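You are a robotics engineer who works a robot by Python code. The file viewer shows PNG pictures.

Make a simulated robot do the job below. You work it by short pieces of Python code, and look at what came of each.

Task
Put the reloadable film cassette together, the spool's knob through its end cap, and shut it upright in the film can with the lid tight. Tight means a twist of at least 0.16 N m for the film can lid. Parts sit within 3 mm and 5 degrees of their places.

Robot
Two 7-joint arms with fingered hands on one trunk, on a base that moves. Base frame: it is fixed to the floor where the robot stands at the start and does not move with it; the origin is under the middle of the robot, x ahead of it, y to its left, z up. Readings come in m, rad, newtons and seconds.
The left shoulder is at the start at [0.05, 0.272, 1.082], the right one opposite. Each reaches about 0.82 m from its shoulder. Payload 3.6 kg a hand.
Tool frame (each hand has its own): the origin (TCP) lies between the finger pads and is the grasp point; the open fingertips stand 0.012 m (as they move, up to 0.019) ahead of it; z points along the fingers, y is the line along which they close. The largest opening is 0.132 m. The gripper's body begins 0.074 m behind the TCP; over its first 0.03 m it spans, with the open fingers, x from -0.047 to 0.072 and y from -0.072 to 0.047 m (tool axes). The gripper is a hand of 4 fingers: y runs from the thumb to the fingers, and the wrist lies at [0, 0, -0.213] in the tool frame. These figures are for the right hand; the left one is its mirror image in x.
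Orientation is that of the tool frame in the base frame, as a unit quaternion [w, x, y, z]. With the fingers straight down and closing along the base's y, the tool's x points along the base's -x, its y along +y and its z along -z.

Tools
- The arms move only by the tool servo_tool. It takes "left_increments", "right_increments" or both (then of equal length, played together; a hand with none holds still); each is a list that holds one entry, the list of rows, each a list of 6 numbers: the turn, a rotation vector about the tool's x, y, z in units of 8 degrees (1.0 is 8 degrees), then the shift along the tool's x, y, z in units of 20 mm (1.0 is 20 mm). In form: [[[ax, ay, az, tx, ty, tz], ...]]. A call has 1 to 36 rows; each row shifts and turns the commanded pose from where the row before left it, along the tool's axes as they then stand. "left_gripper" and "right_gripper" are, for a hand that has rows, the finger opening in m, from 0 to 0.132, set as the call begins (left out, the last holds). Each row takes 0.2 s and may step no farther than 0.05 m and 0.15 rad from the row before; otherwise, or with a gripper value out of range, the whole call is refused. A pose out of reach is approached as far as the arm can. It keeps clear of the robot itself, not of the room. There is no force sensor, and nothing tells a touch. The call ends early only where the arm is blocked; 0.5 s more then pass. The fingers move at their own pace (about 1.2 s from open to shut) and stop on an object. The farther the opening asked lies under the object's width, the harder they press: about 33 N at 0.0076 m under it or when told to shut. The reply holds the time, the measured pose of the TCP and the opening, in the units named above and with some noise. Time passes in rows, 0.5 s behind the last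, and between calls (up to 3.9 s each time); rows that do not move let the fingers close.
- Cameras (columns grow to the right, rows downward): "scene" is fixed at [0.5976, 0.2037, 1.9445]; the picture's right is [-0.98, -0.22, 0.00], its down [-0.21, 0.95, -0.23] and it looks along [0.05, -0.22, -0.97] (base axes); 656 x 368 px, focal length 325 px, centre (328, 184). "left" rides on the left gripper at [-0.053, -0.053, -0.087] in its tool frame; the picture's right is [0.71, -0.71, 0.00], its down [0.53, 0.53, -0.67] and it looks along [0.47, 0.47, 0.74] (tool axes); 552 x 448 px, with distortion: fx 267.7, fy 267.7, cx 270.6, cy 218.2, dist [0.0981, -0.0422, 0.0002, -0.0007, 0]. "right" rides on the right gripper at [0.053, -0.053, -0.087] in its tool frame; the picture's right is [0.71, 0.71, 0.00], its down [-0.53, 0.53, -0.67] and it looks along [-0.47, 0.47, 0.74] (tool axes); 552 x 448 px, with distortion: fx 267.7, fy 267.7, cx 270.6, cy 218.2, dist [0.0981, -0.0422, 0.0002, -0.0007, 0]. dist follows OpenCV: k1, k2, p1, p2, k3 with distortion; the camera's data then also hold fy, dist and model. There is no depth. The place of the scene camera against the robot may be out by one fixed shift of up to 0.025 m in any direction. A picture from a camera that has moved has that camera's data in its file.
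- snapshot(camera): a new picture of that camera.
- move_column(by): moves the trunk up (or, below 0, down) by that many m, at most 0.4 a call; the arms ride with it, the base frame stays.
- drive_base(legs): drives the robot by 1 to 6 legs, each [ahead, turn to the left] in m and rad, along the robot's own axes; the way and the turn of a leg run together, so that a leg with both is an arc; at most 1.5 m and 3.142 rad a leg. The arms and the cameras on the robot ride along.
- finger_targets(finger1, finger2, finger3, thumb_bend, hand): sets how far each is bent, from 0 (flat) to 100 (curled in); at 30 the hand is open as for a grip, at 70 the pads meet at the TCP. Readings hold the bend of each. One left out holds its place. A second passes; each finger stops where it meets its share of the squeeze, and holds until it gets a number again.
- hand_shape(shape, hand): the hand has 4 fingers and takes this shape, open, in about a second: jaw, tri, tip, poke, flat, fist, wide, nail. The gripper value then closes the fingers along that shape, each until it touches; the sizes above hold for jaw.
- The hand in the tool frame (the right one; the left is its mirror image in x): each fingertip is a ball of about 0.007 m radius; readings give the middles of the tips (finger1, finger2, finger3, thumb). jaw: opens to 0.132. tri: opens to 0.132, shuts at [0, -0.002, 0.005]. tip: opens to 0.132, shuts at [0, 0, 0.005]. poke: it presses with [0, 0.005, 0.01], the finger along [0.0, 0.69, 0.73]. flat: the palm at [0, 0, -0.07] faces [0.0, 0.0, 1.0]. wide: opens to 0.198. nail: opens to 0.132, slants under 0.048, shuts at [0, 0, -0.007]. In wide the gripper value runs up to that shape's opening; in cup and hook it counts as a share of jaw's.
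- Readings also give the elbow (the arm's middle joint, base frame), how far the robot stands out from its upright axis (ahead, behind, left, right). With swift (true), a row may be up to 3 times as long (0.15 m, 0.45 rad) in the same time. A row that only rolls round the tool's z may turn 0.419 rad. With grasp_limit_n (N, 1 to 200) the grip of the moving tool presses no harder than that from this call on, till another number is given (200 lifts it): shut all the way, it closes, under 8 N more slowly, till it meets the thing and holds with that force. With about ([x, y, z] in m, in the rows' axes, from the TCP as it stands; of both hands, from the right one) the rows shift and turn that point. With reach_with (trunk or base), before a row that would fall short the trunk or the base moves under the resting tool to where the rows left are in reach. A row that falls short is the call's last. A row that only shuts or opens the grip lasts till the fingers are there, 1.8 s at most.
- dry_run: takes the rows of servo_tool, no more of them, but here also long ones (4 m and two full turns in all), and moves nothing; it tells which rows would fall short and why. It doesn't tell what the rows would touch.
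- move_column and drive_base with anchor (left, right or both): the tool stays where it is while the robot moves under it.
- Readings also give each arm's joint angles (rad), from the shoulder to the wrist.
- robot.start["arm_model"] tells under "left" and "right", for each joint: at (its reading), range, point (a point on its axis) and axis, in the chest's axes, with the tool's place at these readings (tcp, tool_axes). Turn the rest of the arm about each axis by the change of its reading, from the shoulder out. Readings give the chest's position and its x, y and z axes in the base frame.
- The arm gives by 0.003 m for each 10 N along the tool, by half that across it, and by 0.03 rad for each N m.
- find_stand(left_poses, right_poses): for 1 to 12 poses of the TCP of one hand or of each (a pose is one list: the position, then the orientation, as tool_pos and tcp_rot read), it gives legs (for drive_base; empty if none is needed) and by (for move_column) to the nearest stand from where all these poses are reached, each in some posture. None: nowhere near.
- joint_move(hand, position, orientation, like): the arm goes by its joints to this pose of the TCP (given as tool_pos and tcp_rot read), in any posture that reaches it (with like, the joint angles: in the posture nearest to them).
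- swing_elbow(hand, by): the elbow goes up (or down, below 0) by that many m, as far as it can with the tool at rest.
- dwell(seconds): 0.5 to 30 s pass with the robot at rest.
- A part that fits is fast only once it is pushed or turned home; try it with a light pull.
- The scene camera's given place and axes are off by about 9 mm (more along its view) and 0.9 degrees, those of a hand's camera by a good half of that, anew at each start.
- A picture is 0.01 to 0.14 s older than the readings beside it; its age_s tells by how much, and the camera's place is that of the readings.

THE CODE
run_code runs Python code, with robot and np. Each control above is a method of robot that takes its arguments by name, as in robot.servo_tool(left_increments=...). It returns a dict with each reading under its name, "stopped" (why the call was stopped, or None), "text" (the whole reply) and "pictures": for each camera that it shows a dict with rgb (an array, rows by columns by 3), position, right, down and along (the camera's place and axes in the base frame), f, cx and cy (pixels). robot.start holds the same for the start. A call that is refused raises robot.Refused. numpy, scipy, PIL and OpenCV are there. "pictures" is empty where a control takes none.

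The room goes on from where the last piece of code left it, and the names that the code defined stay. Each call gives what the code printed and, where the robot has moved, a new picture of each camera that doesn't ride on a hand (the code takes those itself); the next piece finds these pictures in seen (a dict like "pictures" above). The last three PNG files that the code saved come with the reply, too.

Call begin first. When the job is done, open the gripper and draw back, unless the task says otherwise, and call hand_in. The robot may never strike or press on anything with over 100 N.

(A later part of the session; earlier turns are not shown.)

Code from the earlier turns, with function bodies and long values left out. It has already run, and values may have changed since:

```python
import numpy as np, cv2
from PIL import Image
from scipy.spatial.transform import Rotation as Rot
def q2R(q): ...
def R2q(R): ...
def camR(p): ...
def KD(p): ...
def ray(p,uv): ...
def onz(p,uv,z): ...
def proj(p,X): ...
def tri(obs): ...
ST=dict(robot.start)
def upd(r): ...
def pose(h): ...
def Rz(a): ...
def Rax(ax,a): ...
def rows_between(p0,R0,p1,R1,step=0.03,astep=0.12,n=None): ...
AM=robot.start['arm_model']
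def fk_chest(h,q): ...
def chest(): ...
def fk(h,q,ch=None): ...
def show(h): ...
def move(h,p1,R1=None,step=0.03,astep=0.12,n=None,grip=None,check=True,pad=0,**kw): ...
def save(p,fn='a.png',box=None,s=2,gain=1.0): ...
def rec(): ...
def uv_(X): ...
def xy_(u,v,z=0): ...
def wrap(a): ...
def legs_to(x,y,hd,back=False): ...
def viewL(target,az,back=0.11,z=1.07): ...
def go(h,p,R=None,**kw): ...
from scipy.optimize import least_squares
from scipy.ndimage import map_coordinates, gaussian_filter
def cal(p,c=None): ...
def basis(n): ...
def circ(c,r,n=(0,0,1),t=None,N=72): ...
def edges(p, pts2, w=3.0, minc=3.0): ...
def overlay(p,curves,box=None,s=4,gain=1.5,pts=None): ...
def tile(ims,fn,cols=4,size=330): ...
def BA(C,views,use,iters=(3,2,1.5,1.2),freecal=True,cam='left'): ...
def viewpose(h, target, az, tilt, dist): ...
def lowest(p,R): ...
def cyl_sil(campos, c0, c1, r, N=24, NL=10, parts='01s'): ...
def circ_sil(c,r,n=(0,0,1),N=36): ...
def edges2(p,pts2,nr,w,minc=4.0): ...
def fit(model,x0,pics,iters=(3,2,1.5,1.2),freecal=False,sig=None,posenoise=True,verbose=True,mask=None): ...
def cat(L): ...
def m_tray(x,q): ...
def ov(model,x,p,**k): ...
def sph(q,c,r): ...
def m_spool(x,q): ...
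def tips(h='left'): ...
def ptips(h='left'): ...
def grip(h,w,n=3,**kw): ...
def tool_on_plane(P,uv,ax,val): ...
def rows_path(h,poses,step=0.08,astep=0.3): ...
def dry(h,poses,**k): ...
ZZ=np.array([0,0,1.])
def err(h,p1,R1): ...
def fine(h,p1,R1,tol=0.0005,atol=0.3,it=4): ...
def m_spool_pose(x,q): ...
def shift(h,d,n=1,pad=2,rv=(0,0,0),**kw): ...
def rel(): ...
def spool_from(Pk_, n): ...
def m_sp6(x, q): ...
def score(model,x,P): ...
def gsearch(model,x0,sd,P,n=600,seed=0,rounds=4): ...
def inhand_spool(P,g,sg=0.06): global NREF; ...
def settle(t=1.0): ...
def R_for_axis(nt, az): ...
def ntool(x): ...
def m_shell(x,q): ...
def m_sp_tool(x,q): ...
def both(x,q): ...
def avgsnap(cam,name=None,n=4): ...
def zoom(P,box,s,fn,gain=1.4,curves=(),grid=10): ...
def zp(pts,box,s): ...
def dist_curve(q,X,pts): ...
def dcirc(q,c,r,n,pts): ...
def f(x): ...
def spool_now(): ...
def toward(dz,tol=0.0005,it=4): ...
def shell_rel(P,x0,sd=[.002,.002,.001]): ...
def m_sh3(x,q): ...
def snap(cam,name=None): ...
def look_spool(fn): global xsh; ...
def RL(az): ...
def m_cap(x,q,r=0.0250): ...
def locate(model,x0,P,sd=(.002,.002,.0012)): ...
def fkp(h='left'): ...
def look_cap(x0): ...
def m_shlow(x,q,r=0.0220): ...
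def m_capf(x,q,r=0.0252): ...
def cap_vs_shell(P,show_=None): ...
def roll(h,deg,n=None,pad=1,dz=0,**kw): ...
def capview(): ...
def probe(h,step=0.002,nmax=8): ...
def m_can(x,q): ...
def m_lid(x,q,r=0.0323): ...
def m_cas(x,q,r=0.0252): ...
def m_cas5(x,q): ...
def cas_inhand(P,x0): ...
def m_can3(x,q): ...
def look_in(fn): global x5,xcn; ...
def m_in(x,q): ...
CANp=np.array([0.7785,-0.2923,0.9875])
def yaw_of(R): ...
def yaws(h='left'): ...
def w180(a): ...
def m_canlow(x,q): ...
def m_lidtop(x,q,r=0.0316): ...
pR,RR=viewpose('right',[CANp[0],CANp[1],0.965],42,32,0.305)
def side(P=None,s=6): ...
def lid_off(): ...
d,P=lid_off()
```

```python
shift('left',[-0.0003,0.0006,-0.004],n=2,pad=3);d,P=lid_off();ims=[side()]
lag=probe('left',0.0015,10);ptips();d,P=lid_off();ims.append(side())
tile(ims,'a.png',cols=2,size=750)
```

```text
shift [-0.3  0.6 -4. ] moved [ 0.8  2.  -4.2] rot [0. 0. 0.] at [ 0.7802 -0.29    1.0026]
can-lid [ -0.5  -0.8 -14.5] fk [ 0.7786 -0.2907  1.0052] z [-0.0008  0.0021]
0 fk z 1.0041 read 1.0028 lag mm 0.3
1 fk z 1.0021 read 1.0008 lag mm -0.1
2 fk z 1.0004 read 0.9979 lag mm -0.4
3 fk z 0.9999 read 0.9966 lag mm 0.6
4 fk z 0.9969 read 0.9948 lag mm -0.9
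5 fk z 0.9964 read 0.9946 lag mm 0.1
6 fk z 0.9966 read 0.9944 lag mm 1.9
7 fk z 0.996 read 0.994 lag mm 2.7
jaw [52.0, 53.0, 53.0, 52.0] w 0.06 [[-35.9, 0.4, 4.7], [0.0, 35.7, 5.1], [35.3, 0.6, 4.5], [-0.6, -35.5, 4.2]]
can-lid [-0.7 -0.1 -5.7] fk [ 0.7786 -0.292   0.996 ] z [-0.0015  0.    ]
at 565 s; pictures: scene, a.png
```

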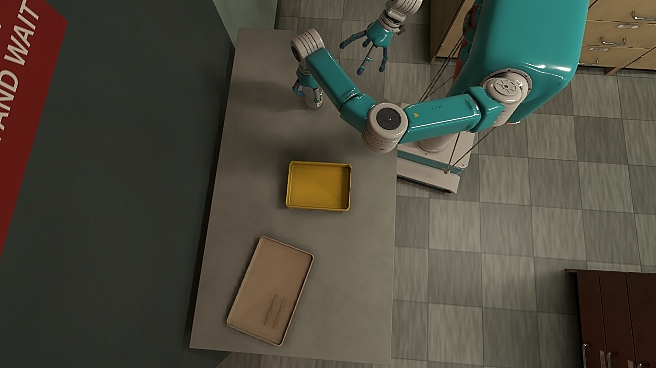

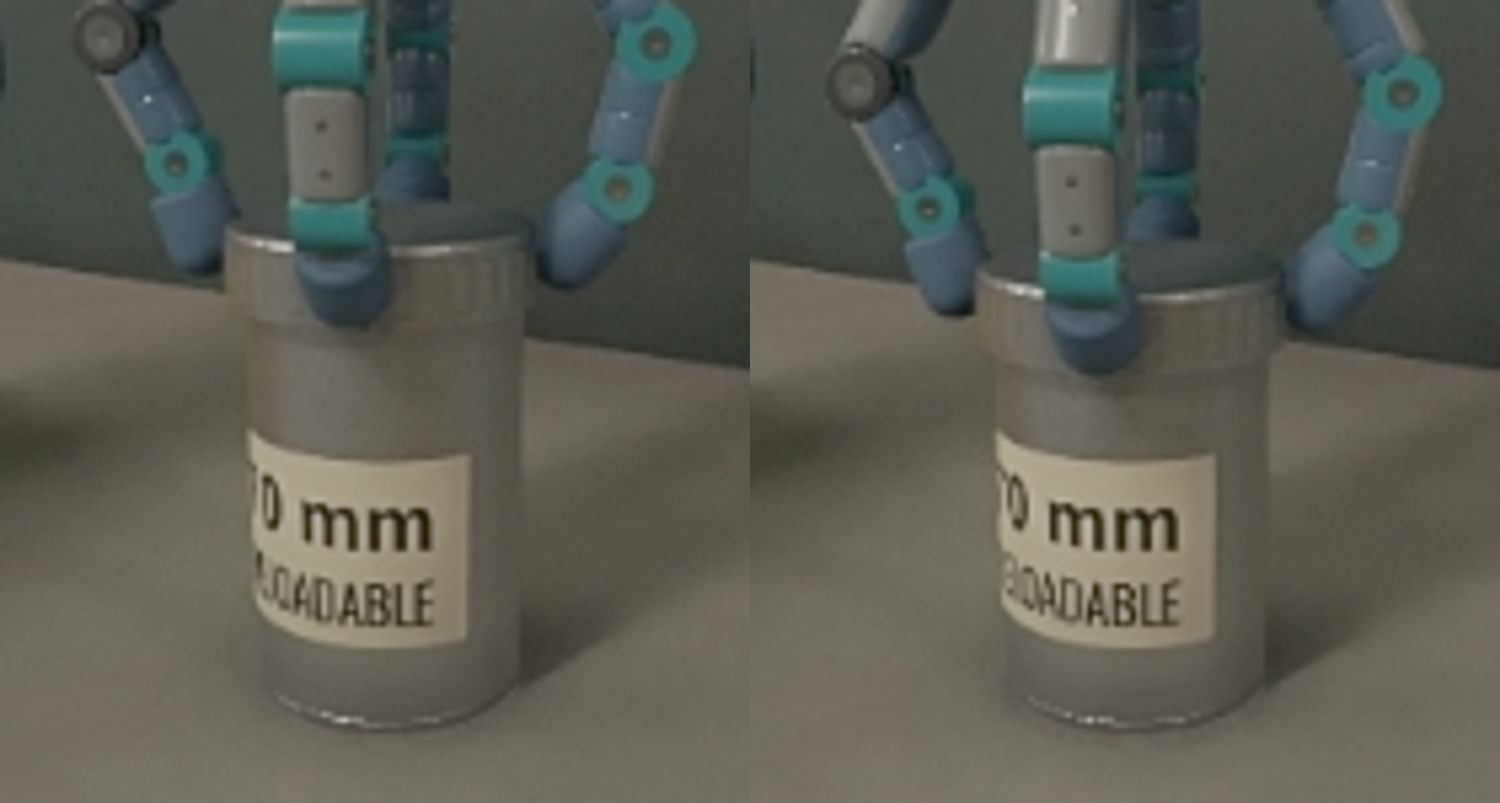

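```python
PR0=snap('right');Xc=None
def label_az(P):
    # unwrap the can's wall and correlate with the first picture
    def unwrap(P):
        az=np.radians(np.arange(160,285,0.5));z=np.arange(0.918,0.958,0.001)
        X=np.stack(np.broadcast_arrays(CR[0]+0.0293*np.cos(az)[None],CR[1]+0.0293*np.sin(az)[None],z[:,None]+CR[2]),-1).reshape(-1,3)
        uv=proj(PR0,X);g=P['rgb'].astype(np.float32).mean(2)
        return map_coordinates(g,[uv[:,1],uv[:,0]],order=1).reshape(len(z),-1).astype(np.float32)
    A=unwrap(PR0);B=unwrap(P);j0,j1=90,190
    m=cv2.matchTemplate(B,A[:,j0:j1],cv2.TM_CCOEFF_NORMED)[0];j=m.argmax();return (j-j0)*0.5,round(float(m[j]),2)
def m_canside(x,q): return cyl_sil(q['position'],[x[0],x[1],0.902+x[2]],[x[0],x[1],0.97+x[2]],0.0293,parts='0s',NL=20,N=16)
x,s=gsearch(m_canside,[CANp[0],CANp[1],0],[.006,.006,.004],PR0,n=500);CR=fit(m_canside,x,[PR0],iters=(1.5,1),posenoise=False,sig=[.01,.01,.005])
Y0=np.r_[yaws(),yaw_of(snap('left')['tR'])];CUM=0;LOG=[]
def report():
    y=np.r_[yaws(),yaw_of(snap('left')['tR'])];lag=w180(y-Y0+CUM);Pr=snap('right')
    f=fkp();print(f'cmd {CUM:5.0f} lag',np.round(lag,2),'mean',round(lag.mean(),2),'fk',f,'readz',ST['left_tool_pos'][2],'can turned',label_az(Pr),'q7',ST['left_joint angles'][6],'w',ST['left_grip_width'])
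    LOG.append((CUM,lag.mean(),f[2]));return Pr,lag.mean()
def twist(deg,dz=0.0,n=None):
    global CUM
    r=roll('left',deg,n=n or max(2,int(np.ceil(abs(deg)/7.5))),pad=4,dz=dz);CUM+=deg
    if r.get('stopped'): raise RuntimeError('stopped')
    return report()
ims=[]
for i in range(4):
    Pr,lg=twist(30,0.0003);ims.append(side(Pr,4))
    if lg>0.8 or abs(label_az(Pr)[0])>5: break
tile(ims,'a.png',cols=4,size=400)
```

```text
x [ 0.7803 -0.2929 -0.002 ] cal [] rms 0.228 n 44
cmd    30 lag [-0.13  0.12  0.17] mean 0.05 fk [ 0.7785 -0.2918  0.9955] readz 0.9936 can turned (np.float64(-0.5), 0.98) q7 2.398 w 0.0598
cmd    60 lag [0.19 0.31 0.41] mean 0.3 fk [ 0.7789 -0.2918  0.995 ] readz 0.9934 can turned (np.float64(0.0), 0.98) q7 1.878 w 0.0599
cmd    90 lag [0.13 0.24 0.22] mean 0.2 fk [ 0.7785 -0.292   0.9949] readz 0.9931 can turned (np.float64(-1.5), 0.96) q7 1.356 w 0.0599
cmd   120 lag [0.25 0.27 0.26] mean 0.26 fk [ 0.778 -0.292  0.994] readz 0.9936 can turned (np.float64(-2.0), 0.98) q7 0.833 w 0.0603
at 574 s; pictures: scene, a.png
```

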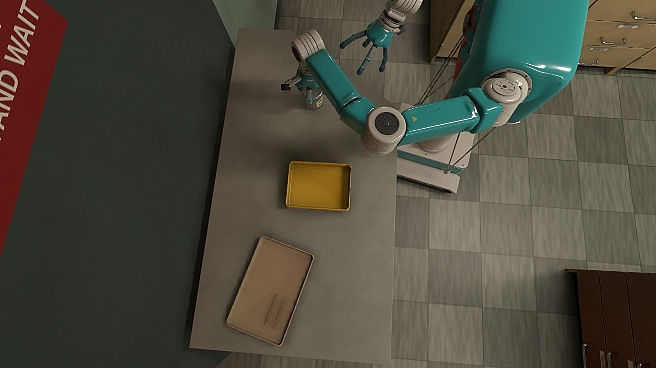

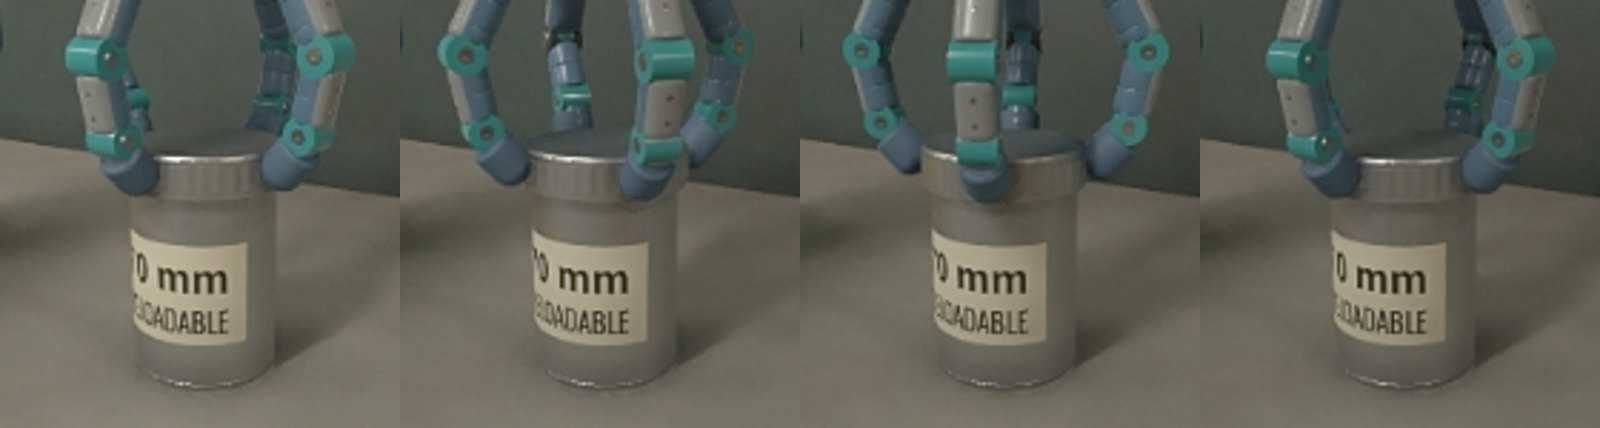

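```python
ims=[]
while ST['left_joint angles'][6]>-2.5:
    Pr,lg=twist(20,0.00025);ims.append(side(Pr,4))
    if lg>0.65 or abs(label_az(Pr)[0])>6: break
tile(ims[-4:],'a.png',cols=4,size=400)
```

```text
cmd   140 lag [-0.08  0.15  0.19] mean 0.09 fk [ 0.7788 -0.2919  0.9944] readz 0.9935 can turned (np.float64(-2.0), 0.98) q7 0.482 w 0.0603
cmd   160 lag [0.14 0.28 0.22] mean 0.21 fk [ 0.7784 -0.2912  0.9942] readz 0.9932 can turned (np.float64(-2.5), 0.97) q7 0.138 w 0.0603
cmd   180 lag [0.   0.13 0.11] mean 0.08 fk [ 0.7772 -0.2915  0.993 ] readz 0.9928 can turned (np.float64(-2.5), 0.97) q7 -0.215 w 0.06
cmd   200 lag [0.11 0.3  0.24] mean 0.21 fk [ 0.7775 -0.2916  0.9932] readz 0.9926 can turned (np.float64(-2.5), 0.97) q7 -0.564 w 0.0602
cmd   220 lag [0.13 0.22 0.24] mean 0.19 fk [ 0.7773 -0.2912  0.9925] readz 0.9925 can turned (np.float64(-2.5), 0.97) q7 -0.911 w 0.0602
cmd   240 lag [0.07 0.09 0.13] mean 0.1 fk [ 0.7772 -0.2915  0.9931] readz 0.9923 can turned (np.float64(-3.0), 0.95) q7 -1.26 w 0.0602
cmd   260 lag [0.08 0.09 0.12] mean 0.1 fk [ 0.7769 -0.2915  0.992 ] readz 0.9916 can turned (np.float64(-3.5), 0.96) q7 -1.609 w 0.0602
cmd   280 lag [0.01 0.09 0.18] mean 0.09 fk [ 0.7768 -0.2915  0.992 ] readz 0.9914 can turned (np.float64(-4.0), 0.96) q7 -1.957 w 0.0602
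cmd   300 lag [-0.08  0.1   0.02] mean 0.01 fk [ 0.7774 -0.2909  0.9924] readz 0.9912 can turned (np.float64(-4.0), 0.96) q7 -2.311 w 0.0602
cmd   320 lag [ 0.01  0.09 -0.07] mean 0.01 fk [ 0.7775 -0.2911  0.9917] readz 0.9908 can turned (np.float64(-3.5), 0.95) q7 -2.658 w 0.0604
at 593 s; pictures: scene, a.png
```

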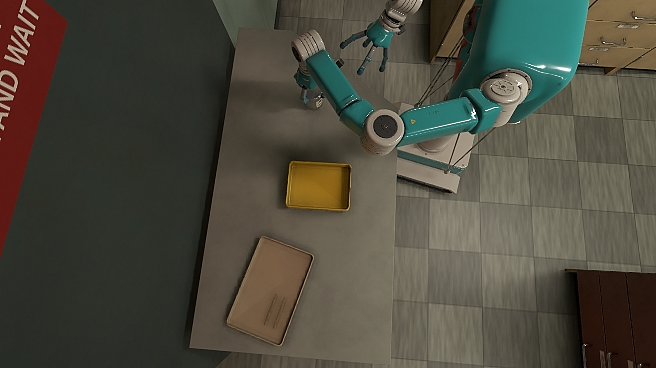

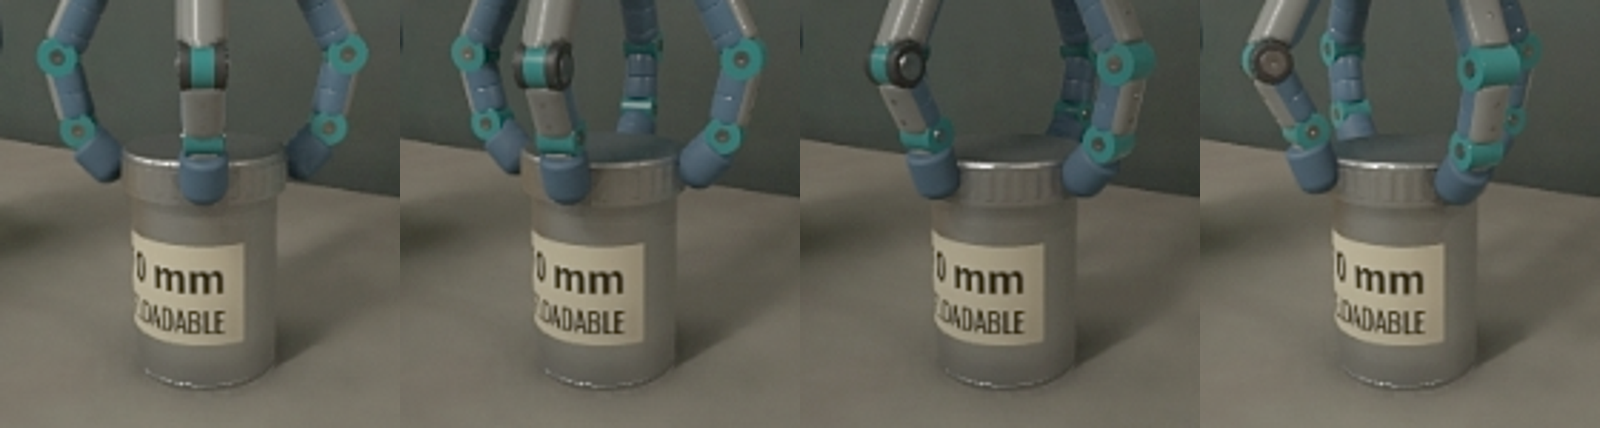

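```python
shift('left',[0,0,0.0025],pad=2)
grip('left',0.088,n=5)
roll('left',-274,pad=2);roll('left',4,pad=4);settle(0.5);show('left')
P=avgsnap('left',None,2)
def m_lidw(x,q): return circ_sil(x,0.0320,ZZ,N=60)
xl=locate(m_lidw,np.array([0.7785,-0.2921,0.9895]),P,sd=(.002,.002,.0004));d=xl-P['tp'];print(xl,d*1000,P['fk'])
tile([side(),ov(m_lidw,xl,P,box=[170,80,375,300],s=4)],'a.png',cols=2,size=750)
```

```text
shift [0.  0.  2.5] moved [-0.3  0.2  0.2] rot [0. 0. 0.] at [ 0.7789 -0.2909  0.991 ]
jaw [44.0, 44.0, 44.0, 44.0] w 0.0862 [[-50.2, 0.0, 4.4], [-0.3, 50.2, 4.4], [50.6, -0.7, 5.5], [-0.5, -51.5, 4.8]]
left p [ 0.7798 -0.2922  0.9866] z [-0.0009 -0.0059 -1.    ] y [-0.2908 -0.9568  0.0059] w 0.0862 q [ 1.534  1.014 -1.365  1.386 -1.414  1.532  2.049]
[ 0.7799 -0.2933  0.991 ] [ 1.584  -1.3794  4.139 ] [ 0.7784 -0.2928  0.9884]
at 603 s; pictures: scene, a.png
```

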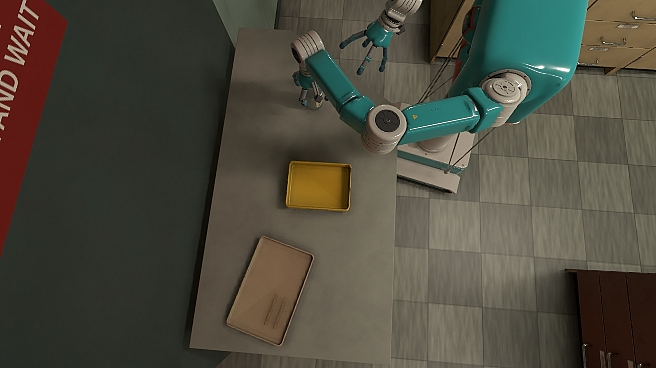

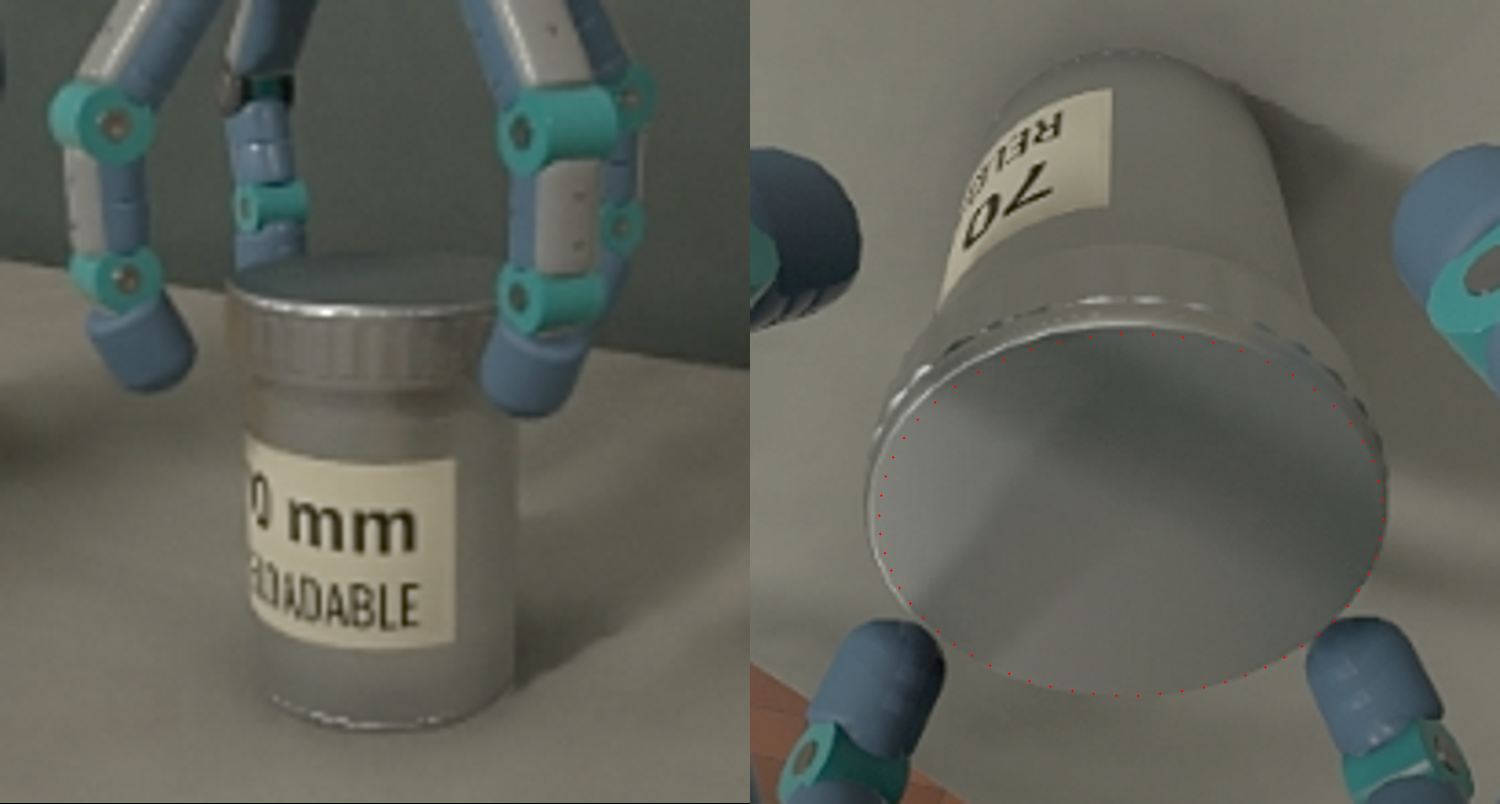

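```python
shift('left',[0.0005,-0.0002,0.0032],pad=3,rv=(0.17,0,0));d,P=lid_off()
grip('left',0.045,n=8,grasp_limit_n=25);settle(0.5);ptips();f0=fkp();print(f0)
shift('left',[0,0,-0.006],n=3,pad=4);print(fkp())
PR1=snap('right');print(label_az(PR1))
Y0=np.r_[yaws(),yaw_of(snap('left')['tR'])];CUM=0;LOG=[];a0=label_az(PR1)[0]
ims=[]
for i in range(14):
    Pr,lg=twist(10,0.0001);ims.append(side(Pr,4))
    if lg>0.9 or abs(label_az(Pr)[0]-a0)>6: break
tile(ims[-4:],'a.png',cols=4,size=400)
```

```text
shift [ 0.5 -0.2  3.2] moved [0.2 0.2 4.2] rot [0. 0. 0.] at [ 0.78   -0.2921  0.9909]
can-lid [-1.3  0.6 -1.9] fk [ 0.7795 -0.2933  0.9921] z [-0.0014 -0.0031]
jaw [52.0, 52.0, 53.0, 52.0] w 0.0595 [[-37.3, 0.1, 5.8], [0.0, 36.0, 4.7], [35.2, -0.2, 4.9], [0.4, -36.1, 5.1]]
jaw [52.0, 52.0, 53.0, 52.0] w 0.0595 [[-37.3, 0.1, 5.8], [0.0, 36.0, 4.7], [35.2, -0.2, 4.9], [0.4, -36.1, 5.1]]
[ 0.7795 -0.2928  0.9913]
shift [ 0.  0. -6.] moved [-0.5  0.5 -1.5] rot [ 0.31 -0.28 -0.34] at [ 0.78   -0.292   0.9888]
[ 0.7782 -0.2911  0.9908]
(np.float64(-2.0), 0.98)
cmd    10 lag [0.18 0.16 0.13] mean 0.15 fk [ 0.7784 -0.2909  0.9905] readz 0.9887 can turned (np.float64(-2.5), 0.96) q7 1.874 w 0.0595
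cmd    20 lag [ 0.05 -0.08  0.02] mean -0.0 fk [ 0.7781 -0.2914  0.9903] readz 0.9886 can turned (np.float64(-3.0), 0.96) q7 1.698 w 0.0595
cmd    30 lag [0.47 0.36 0.16] mean 0.33 fk [ 0.7785 -0.291   0.9905] readz 0.9885 can turned (np.float64(-3.0), 0.96) q7 1.531 w 0.0595
cmd    40 lag [0.17 0.03 0.13] mean 0.11 fk [ 0.7778 -0.2925  0.9895] readz 0.9895 can turned (np.float64(-3.0), 0.95) q7 1.351 w 0.0595
cmd    50 lag [0.09 0.05 0.05] mean 0.06 fk [ 0.7784 -0.2921  0.9904] readz 0.9894 can turned (np.float64(-3.0), 0.95) q7 1.18 w 0.0598
cmd    60 lag [0.48 0.32 0.48] mean 0.43 fk [ 0.7784 -0.2922  0.9908] readz 0.9893 can turned (np.float64(-3.0), 0.95) q7 1.009 w 0.0598
cmd    70 lag [0.33 0.12 0.12] mean 0.19 fk [ 0.7777 -0.2921  0.99  ] readz 0.9892 can turned (np.float64(-3.5), 0.95) q7 0.834 w 0.0598
cmd    80 lag [-0.05 -0.16 -0.21] mean -0.14 fk [ 0.7777 -0.2919  0.9895] readz 0.9891 can turned (np.float64(-4.0), 0.96) q7 0.654 w 0.0598
cmd    90 lag [0.09 0.08 0.08] mean 0.08 fk [ 0.7776 -0.2919  0.9896] readz 0.9891 can turned (np.float64(-4.5), 0.97) q7 0.482 w 0.0598
cmd   100 lag [0.18 0.02 0.15] mean 0.12 fk [ 0.7774 -0.2921  0.9896] readz 0.989 can turned (np.float64(-4.5), 0.97) q7 0.309 w 0.0598
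cmd   110 lag [0.23 0.27 0.25] mean 0.25 fk [ 0.778  -0.2909  0.9891] readz 0.989 can turned (np.float64(-4.5), 0.97) q7 0.136 w 0.0598
cmd   120 lag [-0.04 -0.15 -0.08] mean -0.09 fk [ 0.778  -0.2914  0.9896] readz 0.9889 can turned (np.float64(-4.5), 0.97) q7 -0.044 w 0.0598
cmd   130 lag [ 0.13 -0.05 -0.1 ] mean -0.01 fk [ 0.7782 -0.2915  0.9886] readz 0.9887 can turned (np.float64(-4.5), 0.96) q7 -0.218 w 0.0598
cmd   140 lag [-0.02 -0.24 -0.23] mean -0.16 fk [ 0.7781 -0.2917  0.9892] readz 0.9887 can turned (np.float64(-5.0), 0.95) q7 -0.396 w 0.0599
at 633 s; pictures: scene, a.png
```

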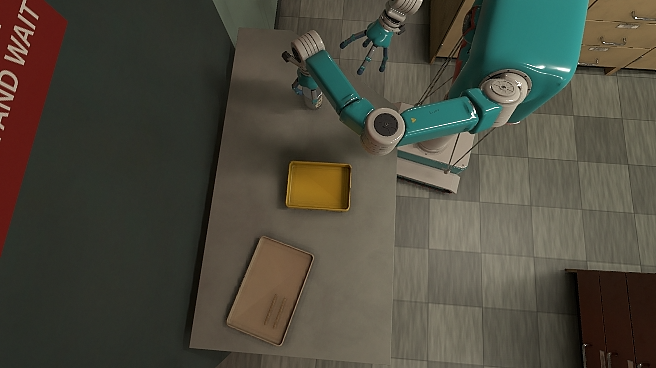

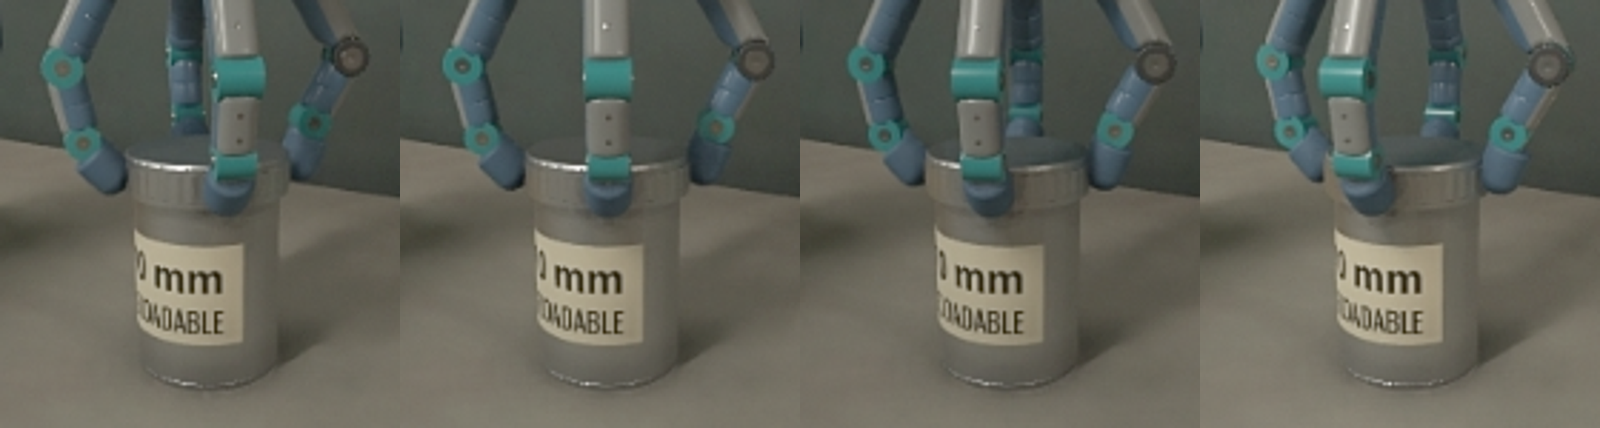

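```python
ims=[];a0=label_az(snap('right'))[0]
while ST['left_joint angles'][6]>-2.7:
    Pr,lg=twist(10,0.0001);ims.append(side(Pr,4))
    if lg>0.8 or abs(label_az(Pr)[0]-a0)>6: break
tile(ims[-4:],'a.png',cols=4,size=400)
```

```text
cmd   150 lag [-0.01 -0.1  -0.12] mean -0.08 fk [ 0.7777 -0.2914  0.9886] readz 0.9886 can turned (np.float64(-5.5), 0.95) q7 -0.567 w 0.0599
cmd   160 lag [0.23 0.18 0.18] mean 0.19 fk [ 0.7777 -0.2911  0.9887] readz 0.9885 can turned (np.float64(-5.5), 0.95) q7 -0.735 w 0.0599
cmd   170 lag [ 0.14 -0.03 -0.11] mean -0.0 fk [ 0.7788 -0.2909  0.9885] readz 0.9876 can turned (np.float64(-5.5), 0.95) q7 -0.916 w 0.0599
cmd   180 lag [0.45 0.14 0.28] mean 0.29 fk [ 0.7785 -0.292   0.9884] readz 0.9875 can turned (np.float64(-5.5), 0.95) q7 -1.082 w 0.0599
cmd   190 lag [0.07 0.02 0.01] mean 0.03 fk [ 0.7788 -0.2911  0.9892] readz 0.9875 can turned (np.float64(-6.0), 0.96) q7 -1.262 w 0.0599
cmd   200 lag [0.31 0.23 0.38] mean 0.3 fk [ 0.7785 -0.2914  0.9884] readz 0.9873 can turned (np.float64(-6.0), 0.96) q7 -1.431 w 0.0599
cmd   210 lag [ 0.11 -0.02  0.15] mean 0.08 fk [ 0.7783 -0.292   0.9883] readz 0.9872 can turned (np.float64(-7.0), 0.96) q7 -1.609 w 0.0599
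cmd   220 lag [0.68 0.52 0.41] mean 0.54 fk [ 0.7782 -0.2918  0.9881] readz 0.9871 can turned (np.float64(-13.0), 0.94) q7 -1.775 w 0.0599
at 647 s; pictures: scene, a.png
```

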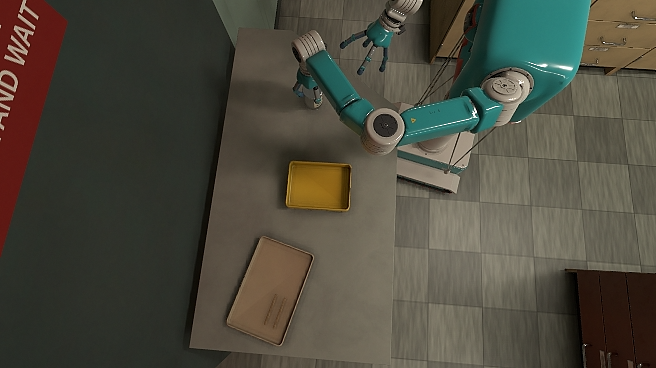

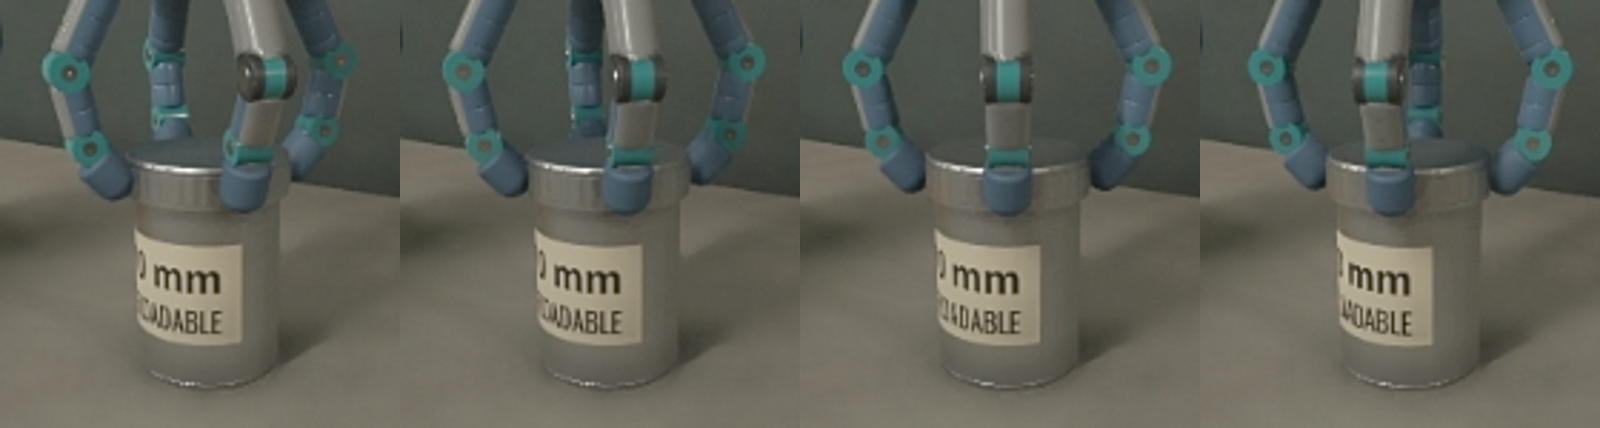

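```python
base=np.array([l_[1] for l_ in LOG[:-1]]);print('baseline lag',base.mean(),base.std())
shift('left',[0,0,-0.006],n=3,pad=4);ptips();report()
ims=[];L2=[]
for i in range(4):
    Pr,lg=twist(3,0.0);ims.append(side(Pr,4));L2.append(lg)
ptips();print('extra lag',np.mean(L2)-base.mean(),'-> Nm',np.radians(np.mean(L2)-base.mean())/0.03)
tile(ims[-4:],'a.png',cols=4,size=400)
```

```text
baseline lag 0.10240848810845665 0.15609474743545212
shift [ 0.  0. -6.] moved [-1.7 -1.2 -0.5] rot [ 0.01  0.26 -0.31] at [ 0.7782 -0.294   0.9866]
jaw [53.0, 53.0, 53.0, 51.0] w 0.0602 [[-36.5, 1.3, 4.3], [0.2, 36.8, 3.8], [34.9, -0.5, 3.2], [0.1, -36.0, 4.7]]
cmd   220 lag [0.37 0.2  0.3 ] mean 0.29 fk [ 0.7786 -0.2927  0.9887] readz 0.9866 can turned (np.float64(-12.5), 0.93) q7 -1.785 w 0.0602
cmd   223 lag [0.4  0.39 0.33] mean 0.37 fk [ 0.779  -0.2926  0.9892] readz 0.9865 can turned (np.float64(-12.5), 0.92) q7 -1.834 w 0.0602
cmd   226 lag [0.57 0.41 0.29] mean 0.42 fk [ 0.7786 -0.2925  0.9879] readz 0.9863 can turned (np.float64(-13.5), 0.92) q7 -1.885 w 0.0602
cmd   229 lag [0.65 0.61 0.53] mean 0.59 fk [ 0.7785 -0.2926  0.9878] readz 0.9863 can turned (np.float64(-14.0), 0.9) q7 -1.932 w 0.0604
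cmd   232 lag [0.69 0.49 0.65] mean 0.61 fk [ 0.7788 -0.2936  0.9884] readz 0.9859 can turned (np.float64(-15.0), 0.89) q7 -1.983 w 0.0604
jaw [52.0, 53.0, 53.0, 51.0] w 0.0604 [[-36.5, 1.3, 4.3], [0.2, 36.8, 3.8], [34.9, -0.5, 3.2], [0.1, -35.3, 3.9]]
extra lag 0.3987986595368464 -> Nm 0.23201165538192847
at 654 s; pictures: scene, a.png
```

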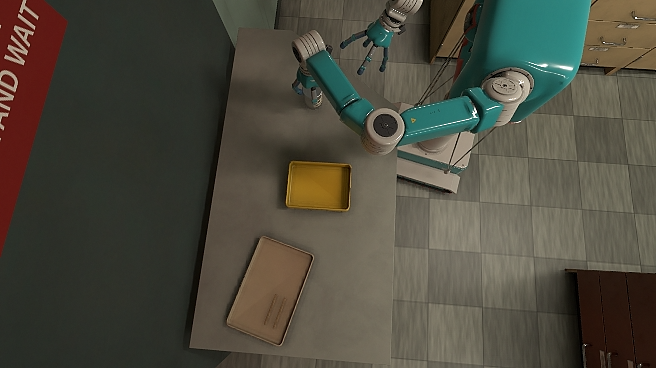

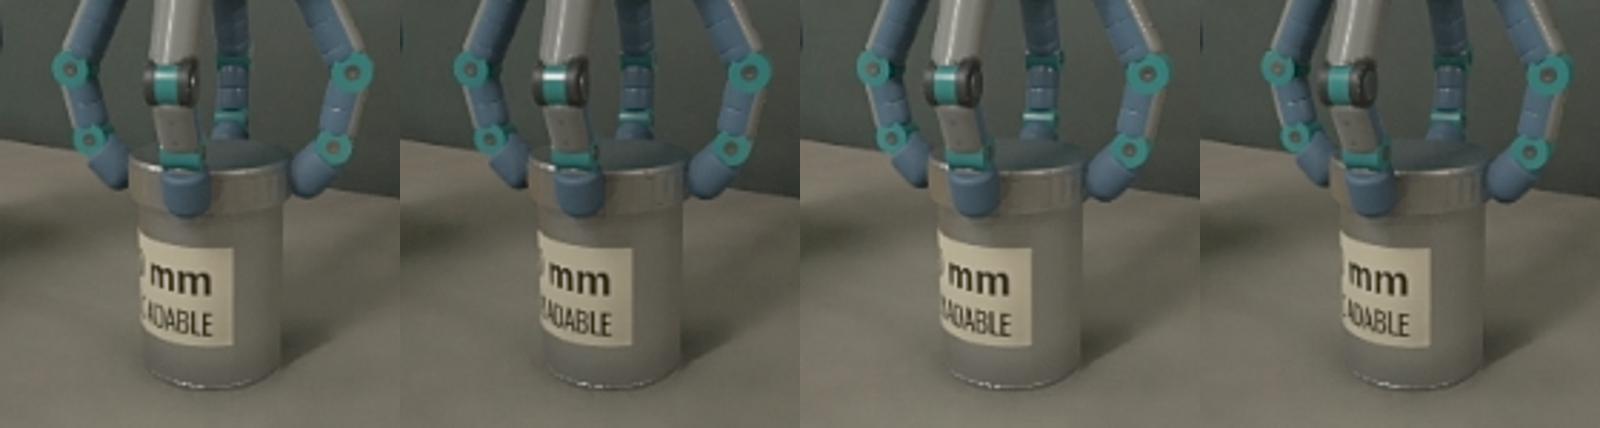

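```python
Ls=[avgsnap('left',None,2)];Rs=[avgsnap('right',None,2)];L3=[]
for i in range(4):
    Pr,lg=twist(3,0.0);L3.append(lg)
    if i in(1,3): Ls.append(avgsnap('left',None,2));Rs.append(avgsnap('right',None,2))
    if lg>1.2: break
ptips();print('extra lag',np.mean(L3)-base.mean(),'-> Nm',np.radians(np.mean(L3)-base.mean())/0.03)
tile([overlay(p_,[],box=[205,85,340,200],s=5) for p_ in Ls],'a.png',cols=3,size=530)
tile([overlay(p_,[],box=[230,145,320,265],s=6)[::-1,::-1].copy() for p_ in Rs],'b.png',cols=3,size=530)
```

```text
cmd   235 lag [0.55 0.42 0.35] mean 0.44 fk [ 0.7789 -0.2933  0.9882] readz 0.9858 can turned (np.float64(-17.0), 0.87) q7 -2.04 w 0.0605
cmd   238 lag [0.77 0.61 0.59] mean 0.66 fk [ 0.7789 -0.2941  0.9886] readz 0.9858 can turned (np.float64(-19.0), 0.83) q7 -2.086 w 0.0605
cmd   241 lag [0.59 0.36 0.32] mean 0.42 fk [ 0.7781 -0.294   0.9883] readz 0.986 can turned (np.float64(-23.0), 0.82) q7 -2.142 w 0.0605
cmd   244 lag [0.58 0.5  0.47] mean 0.52 fk [ 0.7782 -0.2936  0.9886] readz 0.986 can turned (np.float64(-26.0), 0.82) q7 -2.194 w 0.0605
jaw [52.0, 53.0, 53.0, 51.0] w 0.0605 [[-36.5, 1.3, 4.3], [0.2, 36.8, 3.8], [34.9, -0.5, 3.2], [0.4, -35.6, 4.2]]
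extra lag 0.4068409902684564 -> Nm 0.2366904937419591
at 665 s; pictures: scene, a.png, b.png
```

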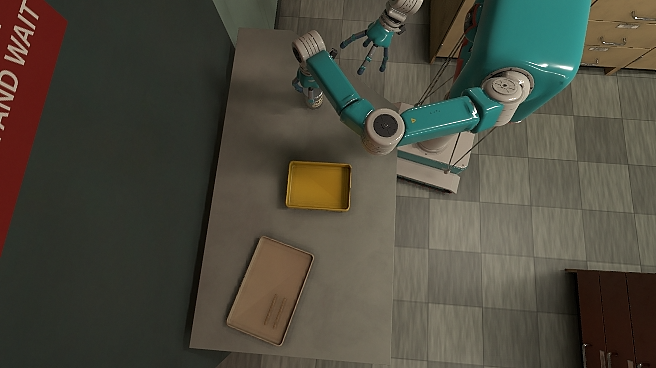

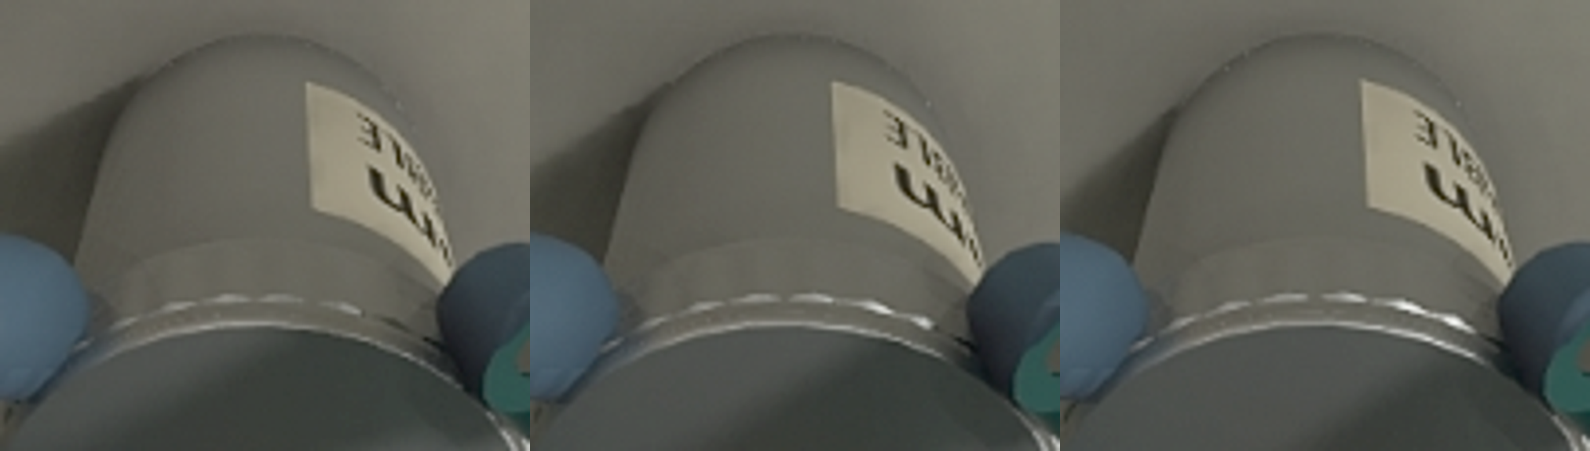

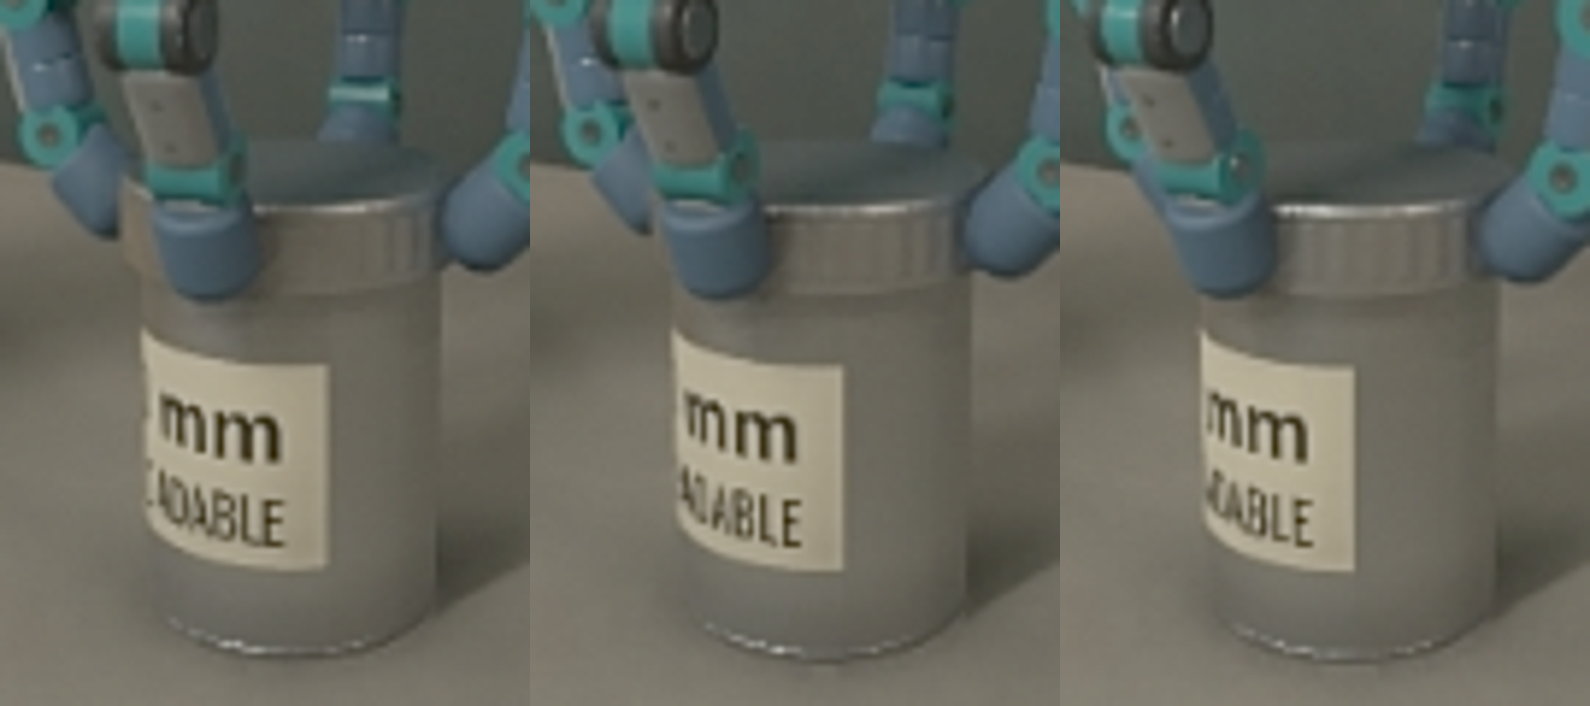

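```python
shift('left',[0,0,0.008],n=3,pad=2)
grip('left',0.09,n=5)
shift('left',[0,0,0.04],n=4,pad=2);settle(0.5);show('left')
P=avgsnap('right',None,2);Image.fromarray(overlay(P,[],box=[230,145,320,265],s=7)[::-1,::-1].copy()).save('a.png')
def ik(h,p,R,q0,w=0.02):
    lim=np.array(AM[h]['range'])
    def f(q):
        pp,RR,_=fk(h,q);return np.r_[(pp-p)*10,Rot.from_matrix(RR@R.T).as_rotvec()*3,w*(q-q0)]
    s=least_squares(f,np.clip(q0,lim[:,0]+.05,lim[:,1]-.05),bounds=(lim[:,0]+.03,lim[:,1]-.03));return s.x,np.linalg.norm(s.fun[:6])
MID=np.array([0.56,-0.57,1.16])
def RU(a): return Rz(a)   # tool z up
show('right')
for a in range(0,360,45):
    q,e=ik('right',MID-[0,0,0.075],RU(a),np.array([0.6,0.5,-1.0,1.2,0,1.0,0]))
    print(a,q,round(e,4),'elbow',fk('right',q)[2][3])
```

```text
shift [0. 0. 8.] moved [ 1.  -1.1  1.3] rot [ 0.06  0.25 -0.25] at [ 0.7798 -0.2944  0.9872]
jaw [43.0, 43.0, 43.0, 43.0] w 0.0899 [[-52.1, -0.4, 5.1], [0.2, 51.8, 5.4], [51.3, -0.1, 5.9], [0.3, -50.7, 5.9]]
shift [ 0.  0. 40.] moved [ 0.4 -0.2 40.5] rot [0. 0. 0.] at [ 0.7789 -0.2919  1.0238]
left p [ 0.7789 -0.2919  1.0236] z [ 0.0011  0.0043 -1.    ] y [0.9879 0.1551 0.0017] w 0.0899 q [ 1.492  0.993 -1.197  1.363 -1.484  1.669 -2.21 ]
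right p [ 0.6435 -0.4208  1.019 ] z [ 0.3937  0.3569 -0.8471] y [-0.0283  0.9258  0.3769] w 0.1318 q [ 1.948  0.295 -1.541  1.623  1.395 -0.939  0.271]
0 [ 0.2412 -0.3708 -0.3939  1.3141 -0.2479  1.4932 -2.0071] 0.0004 elbow [ 0.3009 -0.6988  0.8779]
45 [ 0.3041 -0.2589 -0.529   1.3182 -0.0734  1.4713 -1.355 ] 0.0003 elbow [ 0.3175 -0.7279  0.8723]
90 [ 0.386  -0.1464 -0.6753  1.3231  0.1166  1.474  -0.7169] 0.0002 elbow [ 0.3397 -0.7576  0.873 ]
135 [ 0.4811 -0.0453 -0.8256  1.3283  0.3041  1.5046 -0.0773] 0.0001 elbow [ 0.3653 -0.7839  0.8807]
180 [ 0.5802  0.0355 -0.9697  1.3329  0.4717  1.5568  0.5792] 0.0002 elbow [ 0.3911 -0.804   0.894 ]
225 [ 0.6751  0.0941 -1.1007  1.3365  0.6121  1.62    1.2589] 0.0003 elbow [ 0.4145 -0.8172  0.91  ]
270 [ 0.7616  0.1339 -1.2163  1.3392  0.7271  1.6857  1.9605] 0.0004 elbow [ 0.4343 -0.8249  0.9267]
315 [ 0.2408 -0.3714 -0.3932  1.3141 -0.2489  1.4933 -2.7917] 0.0006 elbow [ 0.3008 -0.6986  0.8779]
at 671 s; pictures: scene, a.png
```

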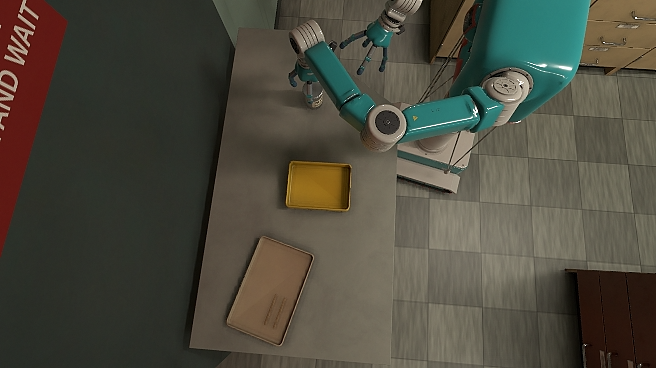

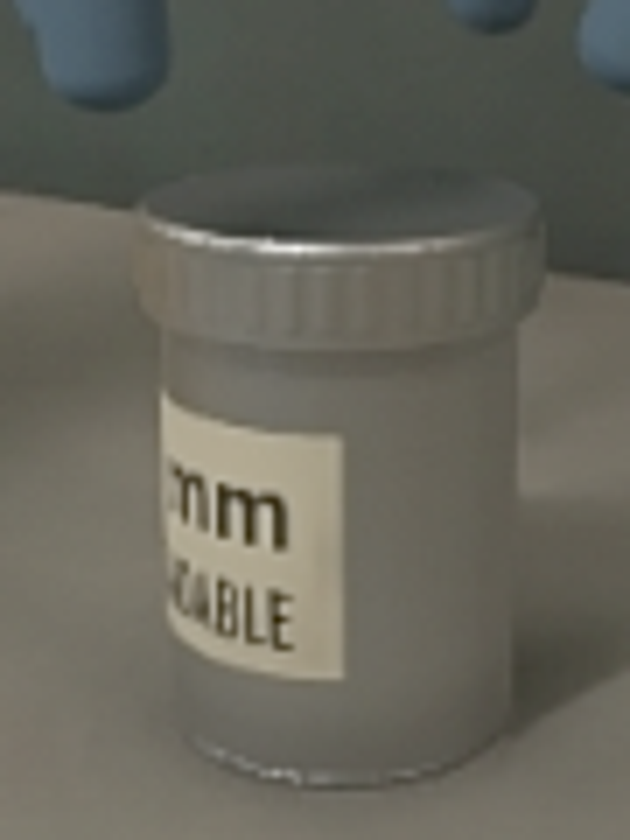

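```python
go('right',[0.58,-0.62,1.14],step=0.025);settle(0.5);show('right')
P=snap('right');save(P,'a.png',gain=1.3)
p,R=pose('right')
for a in (90,135,180):
    print(a,np.degrees(np.linalg.norm(Rot.from_matrix(R.T@RU(a)).as_rotvec())))
Rh=Rax([np.sin(np.radians(35)),-np.cos(np.radians(35)),0],58)@R;print(Rh[:,2])
Ru=Rot.align_vectors([ZZ],[Rh[:,2]])[0].as_matrix()@Rh;print(Ru)
dry('right',[([0.74,-0.60,1.10],Rh),([0.60,-0.66,1.16],Ru),([0.58,-0.60,1.05],Ru)],step=0.04,astep=0.13)
```

```text
right at [ 0.5781 -0.6205  1.1379] err mm [-1.9 -0.5 -2.1] deg [-0.   -0.15  0.09] w 0.1318
right p [ 0.5783 -0.6206  1.1381] z [ 0.3937  0.3569 -0.8471] y [-0.0283  0.9258  0.3769] w 0.1318 q [ 2.021  1.044 -1.377  2.22   1.693 -1.054  0.096]
90 147.91001523876324
135 150.69944900950347
180 157.98468933282547
[ 0.7792  0.6268 -0.0018]
[[ 0.2098 -0.9778  0.    ]
 [ 0.9778  0.2098  0.    ]
 [ 0.      0.      1.    ]]
[8, 21, 25] every row is in reach
right fingertips at the last pose, as now bent (base frame): [[0.597, -0.527, 1.055], [0.512, -0.582, 1.055], [0.567, -0.668, 1.055], [0.653, -0.613, 1.055]]
at 674 s; pictures: scene, a.png
```

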